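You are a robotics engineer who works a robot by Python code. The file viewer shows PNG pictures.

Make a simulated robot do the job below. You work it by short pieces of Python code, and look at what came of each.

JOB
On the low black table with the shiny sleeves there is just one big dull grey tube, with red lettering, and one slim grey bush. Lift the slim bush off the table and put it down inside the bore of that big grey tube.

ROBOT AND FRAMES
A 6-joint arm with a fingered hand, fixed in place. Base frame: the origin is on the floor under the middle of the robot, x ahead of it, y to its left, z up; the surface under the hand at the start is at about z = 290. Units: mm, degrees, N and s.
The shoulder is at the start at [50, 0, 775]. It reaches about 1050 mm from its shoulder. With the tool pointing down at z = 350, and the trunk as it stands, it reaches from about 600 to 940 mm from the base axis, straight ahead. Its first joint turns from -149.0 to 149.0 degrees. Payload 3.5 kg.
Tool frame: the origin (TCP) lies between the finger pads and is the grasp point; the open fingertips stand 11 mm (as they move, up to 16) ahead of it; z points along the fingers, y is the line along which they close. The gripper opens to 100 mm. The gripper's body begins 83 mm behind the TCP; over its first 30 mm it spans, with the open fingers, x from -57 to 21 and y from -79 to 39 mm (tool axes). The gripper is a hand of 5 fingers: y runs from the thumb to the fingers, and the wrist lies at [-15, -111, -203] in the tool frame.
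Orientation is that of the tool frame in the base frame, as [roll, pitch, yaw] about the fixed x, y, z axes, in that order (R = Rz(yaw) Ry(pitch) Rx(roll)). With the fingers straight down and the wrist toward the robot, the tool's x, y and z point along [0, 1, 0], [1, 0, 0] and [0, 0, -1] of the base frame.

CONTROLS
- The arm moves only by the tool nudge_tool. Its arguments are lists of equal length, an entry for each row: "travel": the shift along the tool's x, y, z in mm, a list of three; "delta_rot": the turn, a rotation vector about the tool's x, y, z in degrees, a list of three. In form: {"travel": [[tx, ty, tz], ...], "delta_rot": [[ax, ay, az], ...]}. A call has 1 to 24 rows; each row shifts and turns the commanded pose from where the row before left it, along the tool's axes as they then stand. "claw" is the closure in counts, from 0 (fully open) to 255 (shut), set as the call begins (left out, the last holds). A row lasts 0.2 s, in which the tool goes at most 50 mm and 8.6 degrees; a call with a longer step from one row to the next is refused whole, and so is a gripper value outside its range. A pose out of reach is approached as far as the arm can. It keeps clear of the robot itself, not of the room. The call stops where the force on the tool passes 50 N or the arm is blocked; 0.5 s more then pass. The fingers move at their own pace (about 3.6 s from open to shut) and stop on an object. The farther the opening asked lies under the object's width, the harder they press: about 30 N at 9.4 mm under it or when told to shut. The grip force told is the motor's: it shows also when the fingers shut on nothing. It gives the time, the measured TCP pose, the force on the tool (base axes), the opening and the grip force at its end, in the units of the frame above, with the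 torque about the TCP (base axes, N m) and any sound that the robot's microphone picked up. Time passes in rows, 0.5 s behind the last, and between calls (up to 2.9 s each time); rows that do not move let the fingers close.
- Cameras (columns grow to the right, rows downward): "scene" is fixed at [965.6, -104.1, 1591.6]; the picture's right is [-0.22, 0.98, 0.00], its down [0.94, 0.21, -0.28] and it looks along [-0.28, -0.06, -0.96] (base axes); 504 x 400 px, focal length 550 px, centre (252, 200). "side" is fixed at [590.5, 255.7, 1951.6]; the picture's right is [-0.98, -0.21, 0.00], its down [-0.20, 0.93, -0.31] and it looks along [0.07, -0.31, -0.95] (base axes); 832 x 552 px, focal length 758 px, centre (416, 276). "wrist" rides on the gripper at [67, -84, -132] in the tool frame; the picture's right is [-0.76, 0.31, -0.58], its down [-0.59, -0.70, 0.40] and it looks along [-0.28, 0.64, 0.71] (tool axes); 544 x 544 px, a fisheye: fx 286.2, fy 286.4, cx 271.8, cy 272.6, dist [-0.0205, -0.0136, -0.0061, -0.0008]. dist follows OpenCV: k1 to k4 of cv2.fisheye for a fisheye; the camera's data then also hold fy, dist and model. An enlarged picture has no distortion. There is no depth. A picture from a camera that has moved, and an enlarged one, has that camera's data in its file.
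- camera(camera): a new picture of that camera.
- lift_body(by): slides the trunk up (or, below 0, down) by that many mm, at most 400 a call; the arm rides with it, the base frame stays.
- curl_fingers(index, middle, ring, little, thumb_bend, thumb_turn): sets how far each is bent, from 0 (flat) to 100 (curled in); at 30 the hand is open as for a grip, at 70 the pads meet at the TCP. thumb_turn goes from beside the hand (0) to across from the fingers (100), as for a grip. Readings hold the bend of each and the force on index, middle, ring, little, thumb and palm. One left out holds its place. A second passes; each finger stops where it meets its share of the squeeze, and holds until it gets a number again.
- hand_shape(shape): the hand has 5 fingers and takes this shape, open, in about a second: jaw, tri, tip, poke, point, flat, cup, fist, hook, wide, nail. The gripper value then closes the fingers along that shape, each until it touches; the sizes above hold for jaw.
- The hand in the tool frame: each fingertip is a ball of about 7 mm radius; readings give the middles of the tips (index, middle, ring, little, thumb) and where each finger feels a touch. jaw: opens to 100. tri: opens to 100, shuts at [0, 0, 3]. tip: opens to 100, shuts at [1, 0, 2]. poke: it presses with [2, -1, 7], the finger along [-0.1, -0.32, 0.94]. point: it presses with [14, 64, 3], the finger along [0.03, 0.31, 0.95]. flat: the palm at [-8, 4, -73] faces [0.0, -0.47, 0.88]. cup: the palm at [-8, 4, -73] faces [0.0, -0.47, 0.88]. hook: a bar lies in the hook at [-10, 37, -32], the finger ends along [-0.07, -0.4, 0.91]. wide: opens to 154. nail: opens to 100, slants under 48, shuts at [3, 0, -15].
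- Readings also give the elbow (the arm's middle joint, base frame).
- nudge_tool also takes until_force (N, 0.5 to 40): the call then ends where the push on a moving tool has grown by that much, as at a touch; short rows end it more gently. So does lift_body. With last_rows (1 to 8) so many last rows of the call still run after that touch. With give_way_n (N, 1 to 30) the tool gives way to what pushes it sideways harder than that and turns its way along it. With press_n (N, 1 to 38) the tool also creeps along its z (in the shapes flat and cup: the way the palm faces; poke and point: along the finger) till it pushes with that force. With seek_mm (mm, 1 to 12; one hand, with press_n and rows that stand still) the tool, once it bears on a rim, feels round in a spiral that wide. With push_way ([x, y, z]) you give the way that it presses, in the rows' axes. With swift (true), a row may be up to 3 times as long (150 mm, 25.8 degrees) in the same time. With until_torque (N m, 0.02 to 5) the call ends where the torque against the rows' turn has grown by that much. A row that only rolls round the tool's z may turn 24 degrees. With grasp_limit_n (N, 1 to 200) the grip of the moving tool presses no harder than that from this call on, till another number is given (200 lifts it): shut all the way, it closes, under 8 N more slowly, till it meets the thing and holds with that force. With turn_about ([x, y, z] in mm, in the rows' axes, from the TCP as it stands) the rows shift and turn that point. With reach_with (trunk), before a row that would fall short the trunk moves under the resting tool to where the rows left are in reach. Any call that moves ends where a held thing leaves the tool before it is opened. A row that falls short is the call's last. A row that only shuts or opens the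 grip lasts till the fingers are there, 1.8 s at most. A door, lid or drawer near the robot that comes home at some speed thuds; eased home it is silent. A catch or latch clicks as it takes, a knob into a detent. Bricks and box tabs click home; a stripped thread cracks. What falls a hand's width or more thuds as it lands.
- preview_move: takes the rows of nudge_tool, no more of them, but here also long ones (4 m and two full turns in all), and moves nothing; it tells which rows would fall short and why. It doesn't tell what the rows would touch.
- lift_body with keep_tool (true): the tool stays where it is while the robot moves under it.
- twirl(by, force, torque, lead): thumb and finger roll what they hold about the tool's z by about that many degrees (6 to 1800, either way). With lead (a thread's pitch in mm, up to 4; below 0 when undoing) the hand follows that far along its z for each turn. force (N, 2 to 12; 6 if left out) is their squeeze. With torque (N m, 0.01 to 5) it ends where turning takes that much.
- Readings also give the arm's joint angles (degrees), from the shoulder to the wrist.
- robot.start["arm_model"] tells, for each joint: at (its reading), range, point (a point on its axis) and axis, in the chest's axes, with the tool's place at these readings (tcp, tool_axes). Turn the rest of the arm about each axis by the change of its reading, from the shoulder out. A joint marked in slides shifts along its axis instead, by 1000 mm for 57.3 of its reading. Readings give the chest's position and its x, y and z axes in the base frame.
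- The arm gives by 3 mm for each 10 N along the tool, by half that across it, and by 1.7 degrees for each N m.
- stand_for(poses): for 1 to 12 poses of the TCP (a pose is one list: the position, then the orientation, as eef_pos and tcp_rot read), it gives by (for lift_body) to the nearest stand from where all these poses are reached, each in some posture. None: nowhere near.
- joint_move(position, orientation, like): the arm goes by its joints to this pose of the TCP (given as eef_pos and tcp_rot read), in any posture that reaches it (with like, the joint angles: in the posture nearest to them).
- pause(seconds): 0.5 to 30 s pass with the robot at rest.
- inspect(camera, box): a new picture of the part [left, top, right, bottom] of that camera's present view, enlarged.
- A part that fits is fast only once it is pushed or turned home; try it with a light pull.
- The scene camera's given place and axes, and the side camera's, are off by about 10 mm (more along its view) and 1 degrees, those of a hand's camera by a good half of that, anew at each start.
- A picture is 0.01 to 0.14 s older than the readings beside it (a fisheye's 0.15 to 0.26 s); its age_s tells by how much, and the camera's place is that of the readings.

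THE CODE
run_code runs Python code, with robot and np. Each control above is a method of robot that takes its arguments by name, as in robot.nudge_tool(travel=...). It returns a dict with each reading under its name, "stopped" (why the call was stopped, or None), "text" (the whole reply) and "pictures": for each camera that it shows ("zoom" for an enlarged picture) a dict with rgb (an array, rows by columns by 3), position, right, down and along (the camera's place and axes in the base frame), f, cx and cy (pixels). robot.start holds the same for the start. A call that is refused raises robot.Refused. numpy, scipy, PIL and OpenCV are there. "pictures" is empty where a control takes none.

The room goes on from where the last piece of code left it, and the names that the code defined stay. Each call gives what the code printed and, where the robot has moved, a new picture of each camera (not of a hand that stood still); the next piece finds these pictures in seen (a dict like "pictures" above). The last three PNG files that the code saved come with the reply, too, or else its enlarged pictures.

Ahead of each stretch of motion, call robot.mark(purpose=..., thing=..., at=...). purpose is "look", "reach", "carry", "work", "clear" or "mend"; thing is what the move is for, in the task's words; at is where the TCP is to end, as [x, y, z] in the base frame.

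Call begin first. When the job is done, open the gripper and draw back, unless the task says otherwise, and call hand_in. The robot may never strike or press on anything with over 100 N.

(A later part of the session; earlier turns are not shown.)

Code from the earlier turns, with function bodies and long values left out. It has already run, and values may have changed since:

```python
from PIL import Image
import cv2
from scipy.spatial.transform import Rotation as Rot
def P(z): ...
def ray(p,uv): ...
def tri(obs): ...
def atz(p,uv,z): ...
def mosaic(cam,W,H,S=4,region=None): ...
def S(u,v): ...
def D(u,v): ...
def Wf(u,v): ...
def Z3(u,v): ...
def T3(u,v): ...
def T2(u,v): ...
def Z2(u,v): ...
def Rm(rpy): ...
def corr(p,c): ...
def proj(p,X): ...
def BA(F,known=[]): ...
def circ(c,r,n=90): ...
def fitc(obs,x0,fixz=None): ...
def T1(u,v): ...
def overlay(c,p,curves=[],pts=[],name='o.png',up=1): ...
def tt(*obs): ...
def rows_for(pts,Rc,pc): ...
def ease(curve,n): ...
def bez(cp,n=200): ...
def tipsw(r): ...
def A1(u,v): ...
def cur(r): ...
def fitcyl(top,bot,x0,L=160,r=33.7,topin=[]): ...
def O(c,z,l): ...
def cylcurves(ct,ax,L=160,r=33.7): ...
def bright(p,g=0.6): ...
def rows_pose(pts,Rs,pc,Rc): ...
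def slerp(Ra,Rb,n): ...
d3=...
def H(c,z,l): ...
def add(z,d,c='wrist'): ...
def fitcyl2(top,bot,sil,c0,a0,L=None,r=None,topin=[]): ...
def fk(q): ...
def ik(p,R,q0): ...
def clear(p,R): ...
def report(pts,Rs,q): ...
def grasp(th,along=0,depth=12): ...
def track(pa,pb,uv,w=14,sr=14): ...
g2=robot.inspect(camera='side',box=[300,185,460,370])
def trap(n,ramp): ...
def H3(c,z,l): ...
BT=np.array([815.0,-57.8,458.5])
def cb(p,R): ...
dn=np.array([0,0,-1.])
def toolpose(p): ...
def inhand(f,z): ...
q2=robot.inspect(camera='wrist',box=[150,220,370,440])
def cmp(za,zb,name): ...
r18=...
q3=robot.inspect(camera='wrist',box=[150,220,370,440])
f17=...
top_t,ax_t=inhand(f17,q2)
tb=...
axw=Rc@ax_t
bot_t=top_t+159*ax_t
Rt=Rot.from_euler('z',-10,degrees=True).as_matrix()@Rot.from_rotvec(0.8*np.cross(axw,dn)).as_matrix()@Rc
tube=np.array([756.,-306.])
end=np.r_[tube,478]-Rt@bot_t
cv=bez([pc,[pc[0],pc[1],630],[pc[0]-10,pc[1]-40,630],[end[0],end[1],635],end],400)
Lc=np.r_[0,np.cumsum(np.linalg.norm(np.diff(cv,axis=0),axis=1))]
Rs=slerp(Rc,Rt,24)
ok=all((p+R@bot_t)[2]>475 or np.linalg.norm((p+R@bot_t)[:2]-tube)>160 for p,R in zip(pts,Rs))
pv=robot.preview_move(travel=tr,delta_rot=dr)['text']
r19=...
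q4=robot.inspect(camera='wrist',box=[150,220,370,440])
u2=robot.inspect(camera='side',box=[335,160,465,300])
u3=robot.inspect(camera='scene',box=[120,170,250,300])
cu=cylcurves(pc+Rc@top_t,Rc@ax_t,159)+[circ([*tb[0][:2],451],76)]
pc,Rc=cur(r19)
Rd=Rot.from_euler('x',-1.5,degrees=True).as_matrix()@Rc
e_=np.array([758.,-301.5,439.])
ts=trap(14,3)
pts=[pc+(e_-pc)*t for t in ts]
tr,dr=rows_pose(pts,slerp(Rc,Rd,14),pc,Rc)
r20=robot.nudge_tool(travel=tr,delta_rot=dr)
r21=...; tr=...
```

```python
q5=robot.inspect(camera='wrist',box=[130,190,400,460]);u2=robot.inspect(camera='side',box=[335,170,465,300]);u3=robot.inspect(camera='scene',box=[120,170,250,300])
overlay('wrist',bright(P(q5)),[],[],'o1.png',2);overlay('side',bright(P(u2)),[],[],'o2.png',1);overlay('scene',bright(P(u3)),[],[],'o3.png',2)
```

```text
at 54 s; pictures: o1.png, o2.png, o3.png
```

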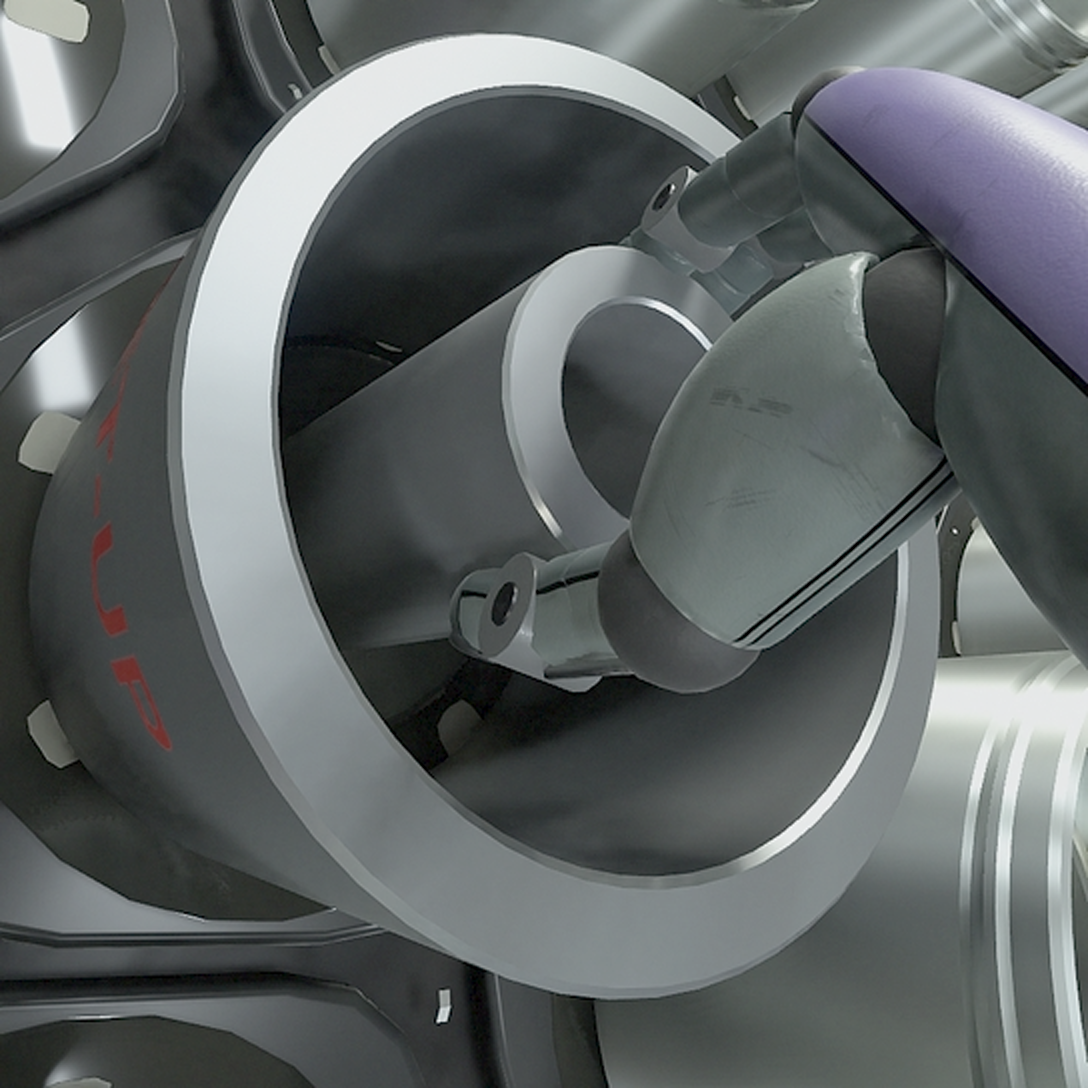

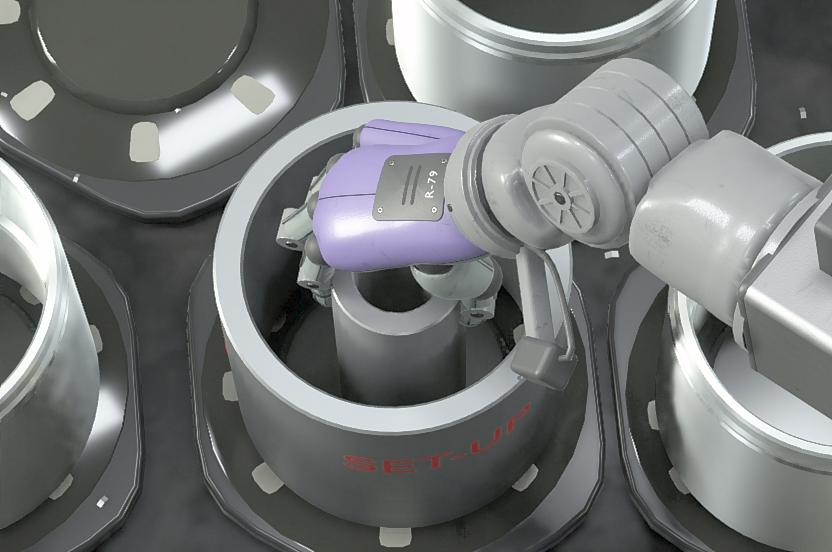

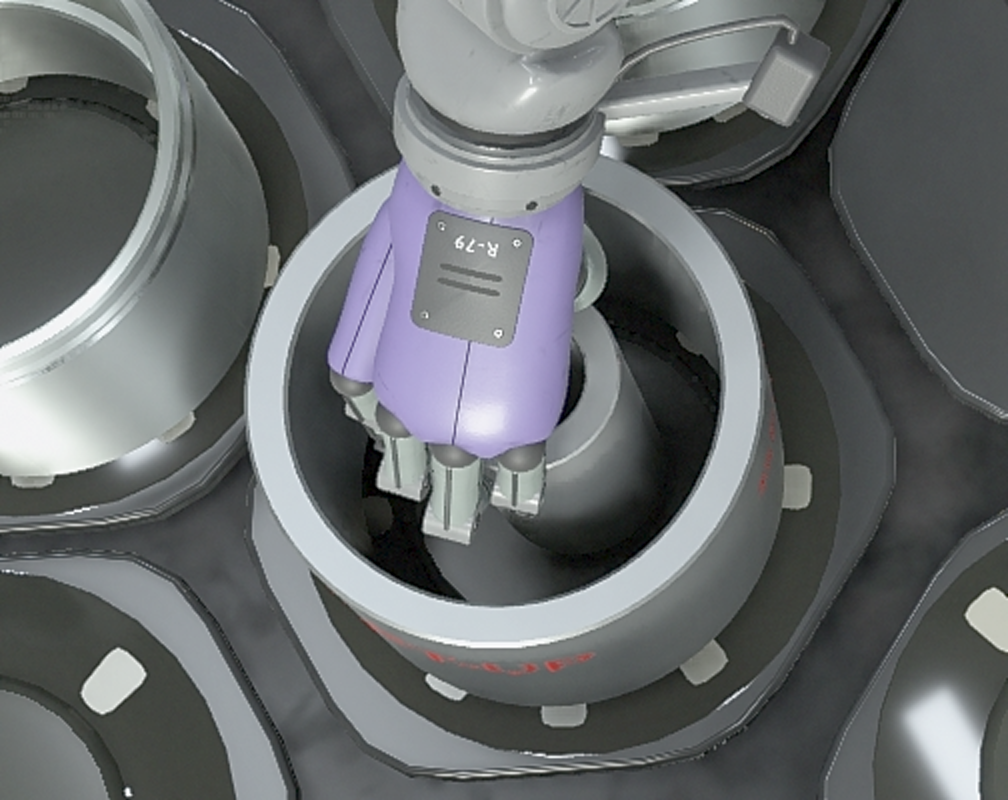

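```python
pc,Rc=cur(r21)
r22=robot.nudge_tool(travel=[(Rc.T@np.array([0,0,-2.])).tolist()],delta_rot=[[0,0,0]]);print(r22['eef_pos'],r22['wrist_force'])
robot.mark(purpose='clear',thing='slim grey bush',at=[740,-200,660])
r23=robot.nudge_tool(travel=[[0,0,0]],delta_rot=[[0,0,0]],claw=38);print(r23['text'])
if r23['gripper_width']>80 and max(r23['finger forces'])<1.0:
    pc,Rc=cur(r23)
    pts=ease(bez([pc,pc+[0,0,110],pc+[0,0,190],[740,-200,660]]),12);print(pts[:5])
    tr,dr=rows_pose(pts,[Rc]*12,pc,Rc)
    r24=robot.nudge_tool(travel=tr,delta_rot=dr);print(r24['text'])
```

```text
[757.3, -299.1, 431.6] [-0.7, 2.3, -0.6]
time: 57.8
eef_pos: [756.3, -299.7, 432.1]
tcp_rot: [-177.6, 1.8, 89.8]
wrist_force: [0.1, 0.4, 0.1]
mean force: [-0.21, 0.33, -1.21]
ft_torque: [0.02, 0.01, 0.0]
gripper_width: 85.8
grasp_force: 0.1
shape: jaw
bend: [36.0, 36.0, 36.0, 36.0, 36.0, 98.0]
finger forces: [0.1, 0.1, 0.0, 0.1, 0.0, 0.1]
fingertips: [[5.9, 50.5, 2.2], [-10.7, 50.3, 4.2], [-27.0, 50.5, 0.2], [-42.1, 47.7, -18.1], [-0.2, -50.8, 3.3]]
joint angles: [27.0, 78.1, 0.0, 12.1, 18.5, -47.3, -36.2]
elbow: [565.1, -262.6, 653.6]
joints allow a turn about the tool's z of: [130.0, -70.0]
trunk travel left (down, up): [-270.0, 440.0]
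chest position: [0.6, -0.1, 783.3]
chest axes: [[1.0, 0.0, -0.0009], [0.0, 1.0, 0.0001], [0.0009, -0.0001, 1.0]]
[[ 756.3  -299.7   436.71]
 [ 756.3  -299.68  450.25]
 [ 756.27 -299.51  471.77]
 [ 756.13 -298.66  499.8 ]
 [ 755.68 -295.92  532.34]]
time: 61.1
eef_pos: [740.1, -198.8, 656.4]
tcp_rot: [-177.6, 1.8, 89.8]
wrist_force: [-0.5, -0.1, 0.1]
ft_torque: [0.01, 0.02, -0.01]
gripper_width: 85.7
grasp_force: 0.1
shape: jaw
bend: [36.0, 36.0, 36.0, 36.0, 36.0, 98.0]
finger forces: [0.0, 0.1, 0.0, 0.0, 0.0, 0.0]
fingertips: [[5.9, 48.9, 2.1], [-10.7, 50.3, 4.2], [-27.0, 50.5, 0.2], [-42.1, 47.7, -18.1], [-0.2, -50.8, 3.3]]
joint angles: [19.5, 97.5, 0.0, 8.4, 10.4, -64.2, -21.6]
elbow: [542.5, -176.1, 846.6]
joints allow a turn about the tool's z of: [130.0, -40.0]
trunk travel left (down, up): [-270.0, 440.0]
chest position: [0.6, 0.1, 783.3]
chest axes: [[1.0, 0.0, -0.0008], [0.0, 1.0, -0.0002], [0.0008, 0.0002, 1.0]]
at 61 s; pictures: scene, wrist, side
```

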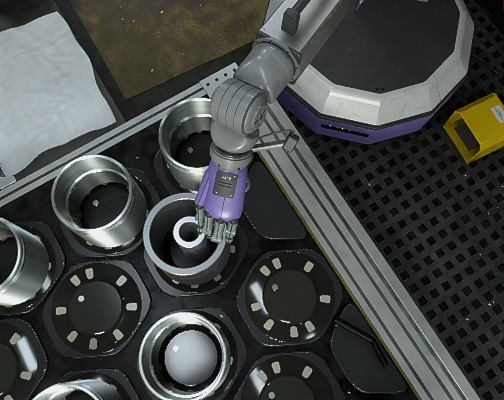

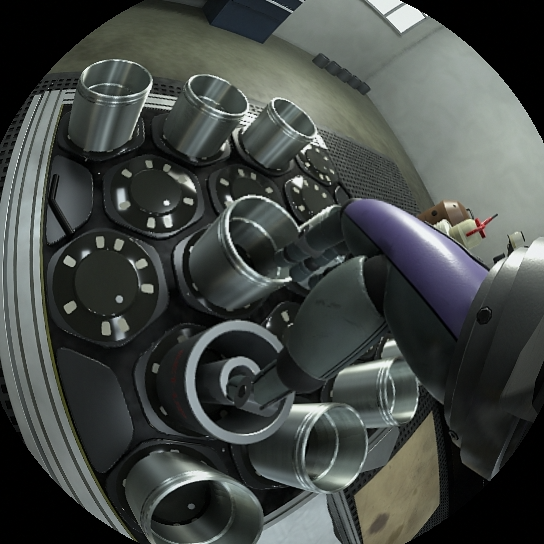

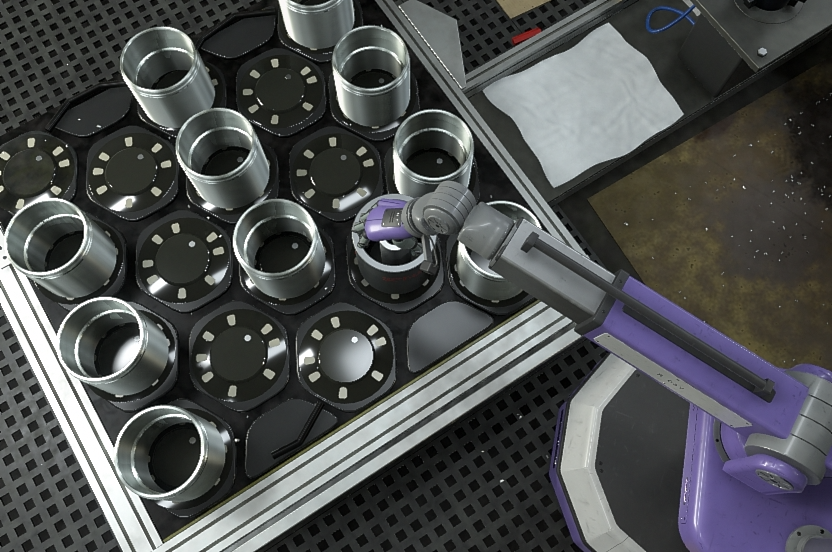

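```python
v1=robot.inspect(camera='scene',box=[130,180,250,300]);v2=robot.inspect(camera='wrist',box=[140,300,320,460])
overlay('scene',bright(P(v1),0.8),[],[],'o1.png',2);overlay('wrist',bright(P(v2),0.8),[],[],'o2.png',1)
A=cv2.cvtColor(robot.start['pictures']['side']['rgb'],cv2.COLOR_RGB2GRAY);B=cv2.cvtColor(seen['side']['rgb'],cv2.COLOR_RGB2GRAY)
Image.fromarray(np.dstack([A,B,B])).resize((1664,1104)).save('o3.png')
```

```text
at 61 s; pictures: o1.png, o2.png, o3.png
```

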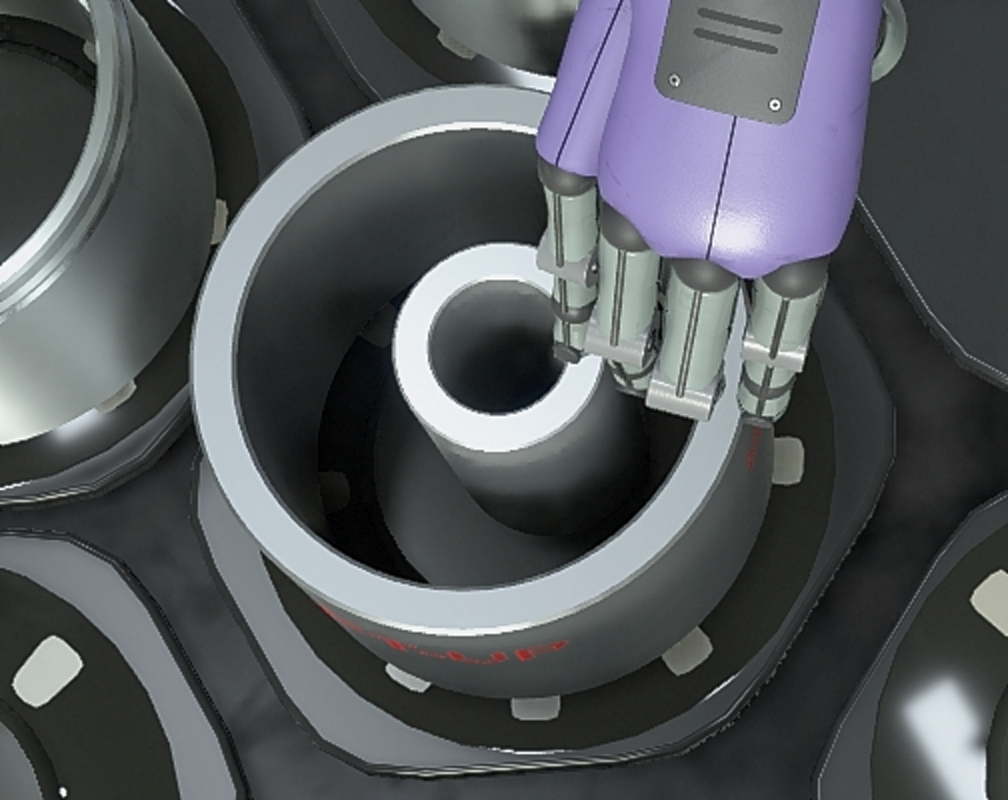

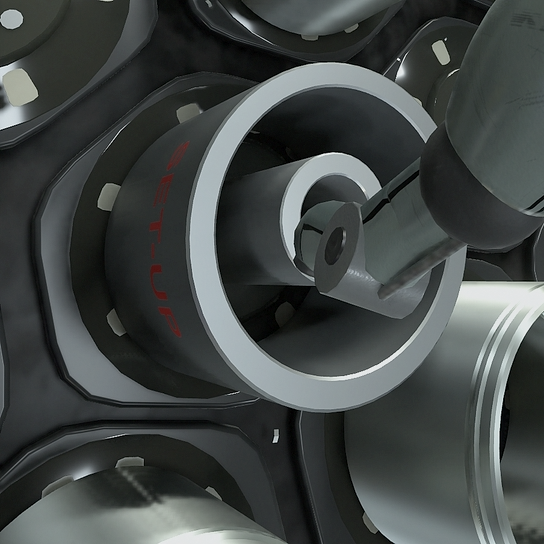

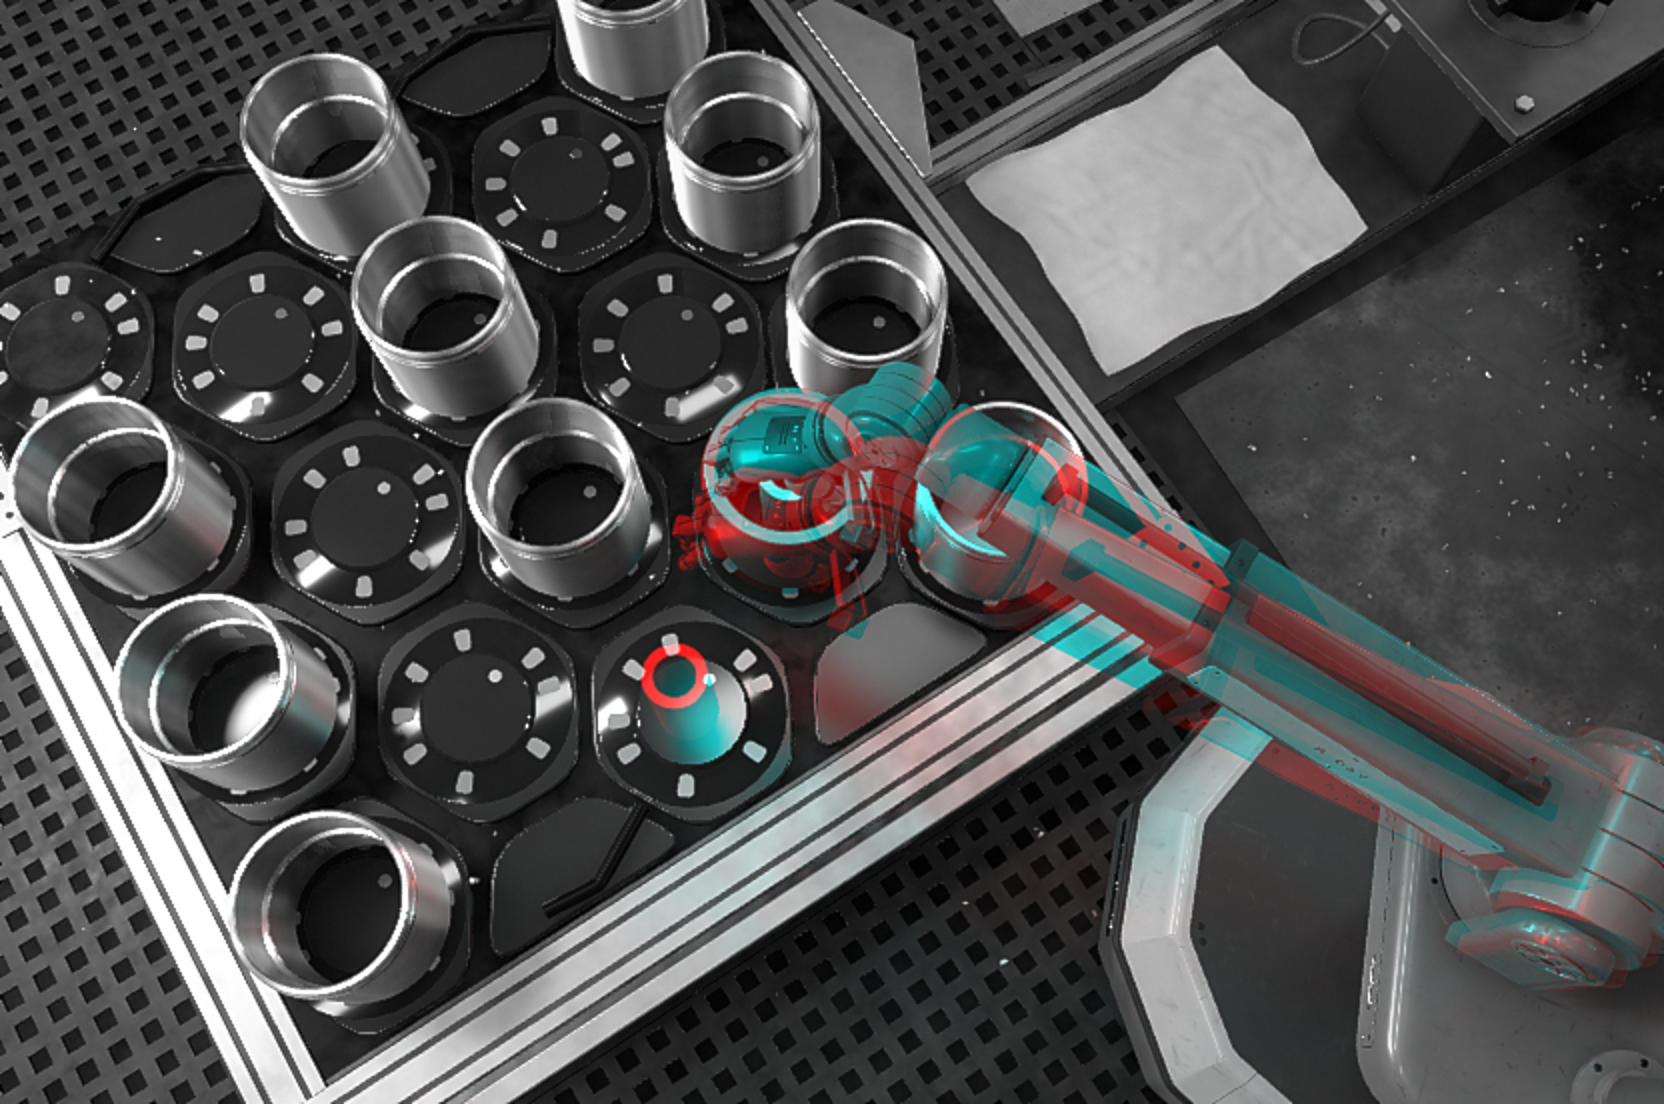

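Request:
hand_in()

```text
Handed in.
```

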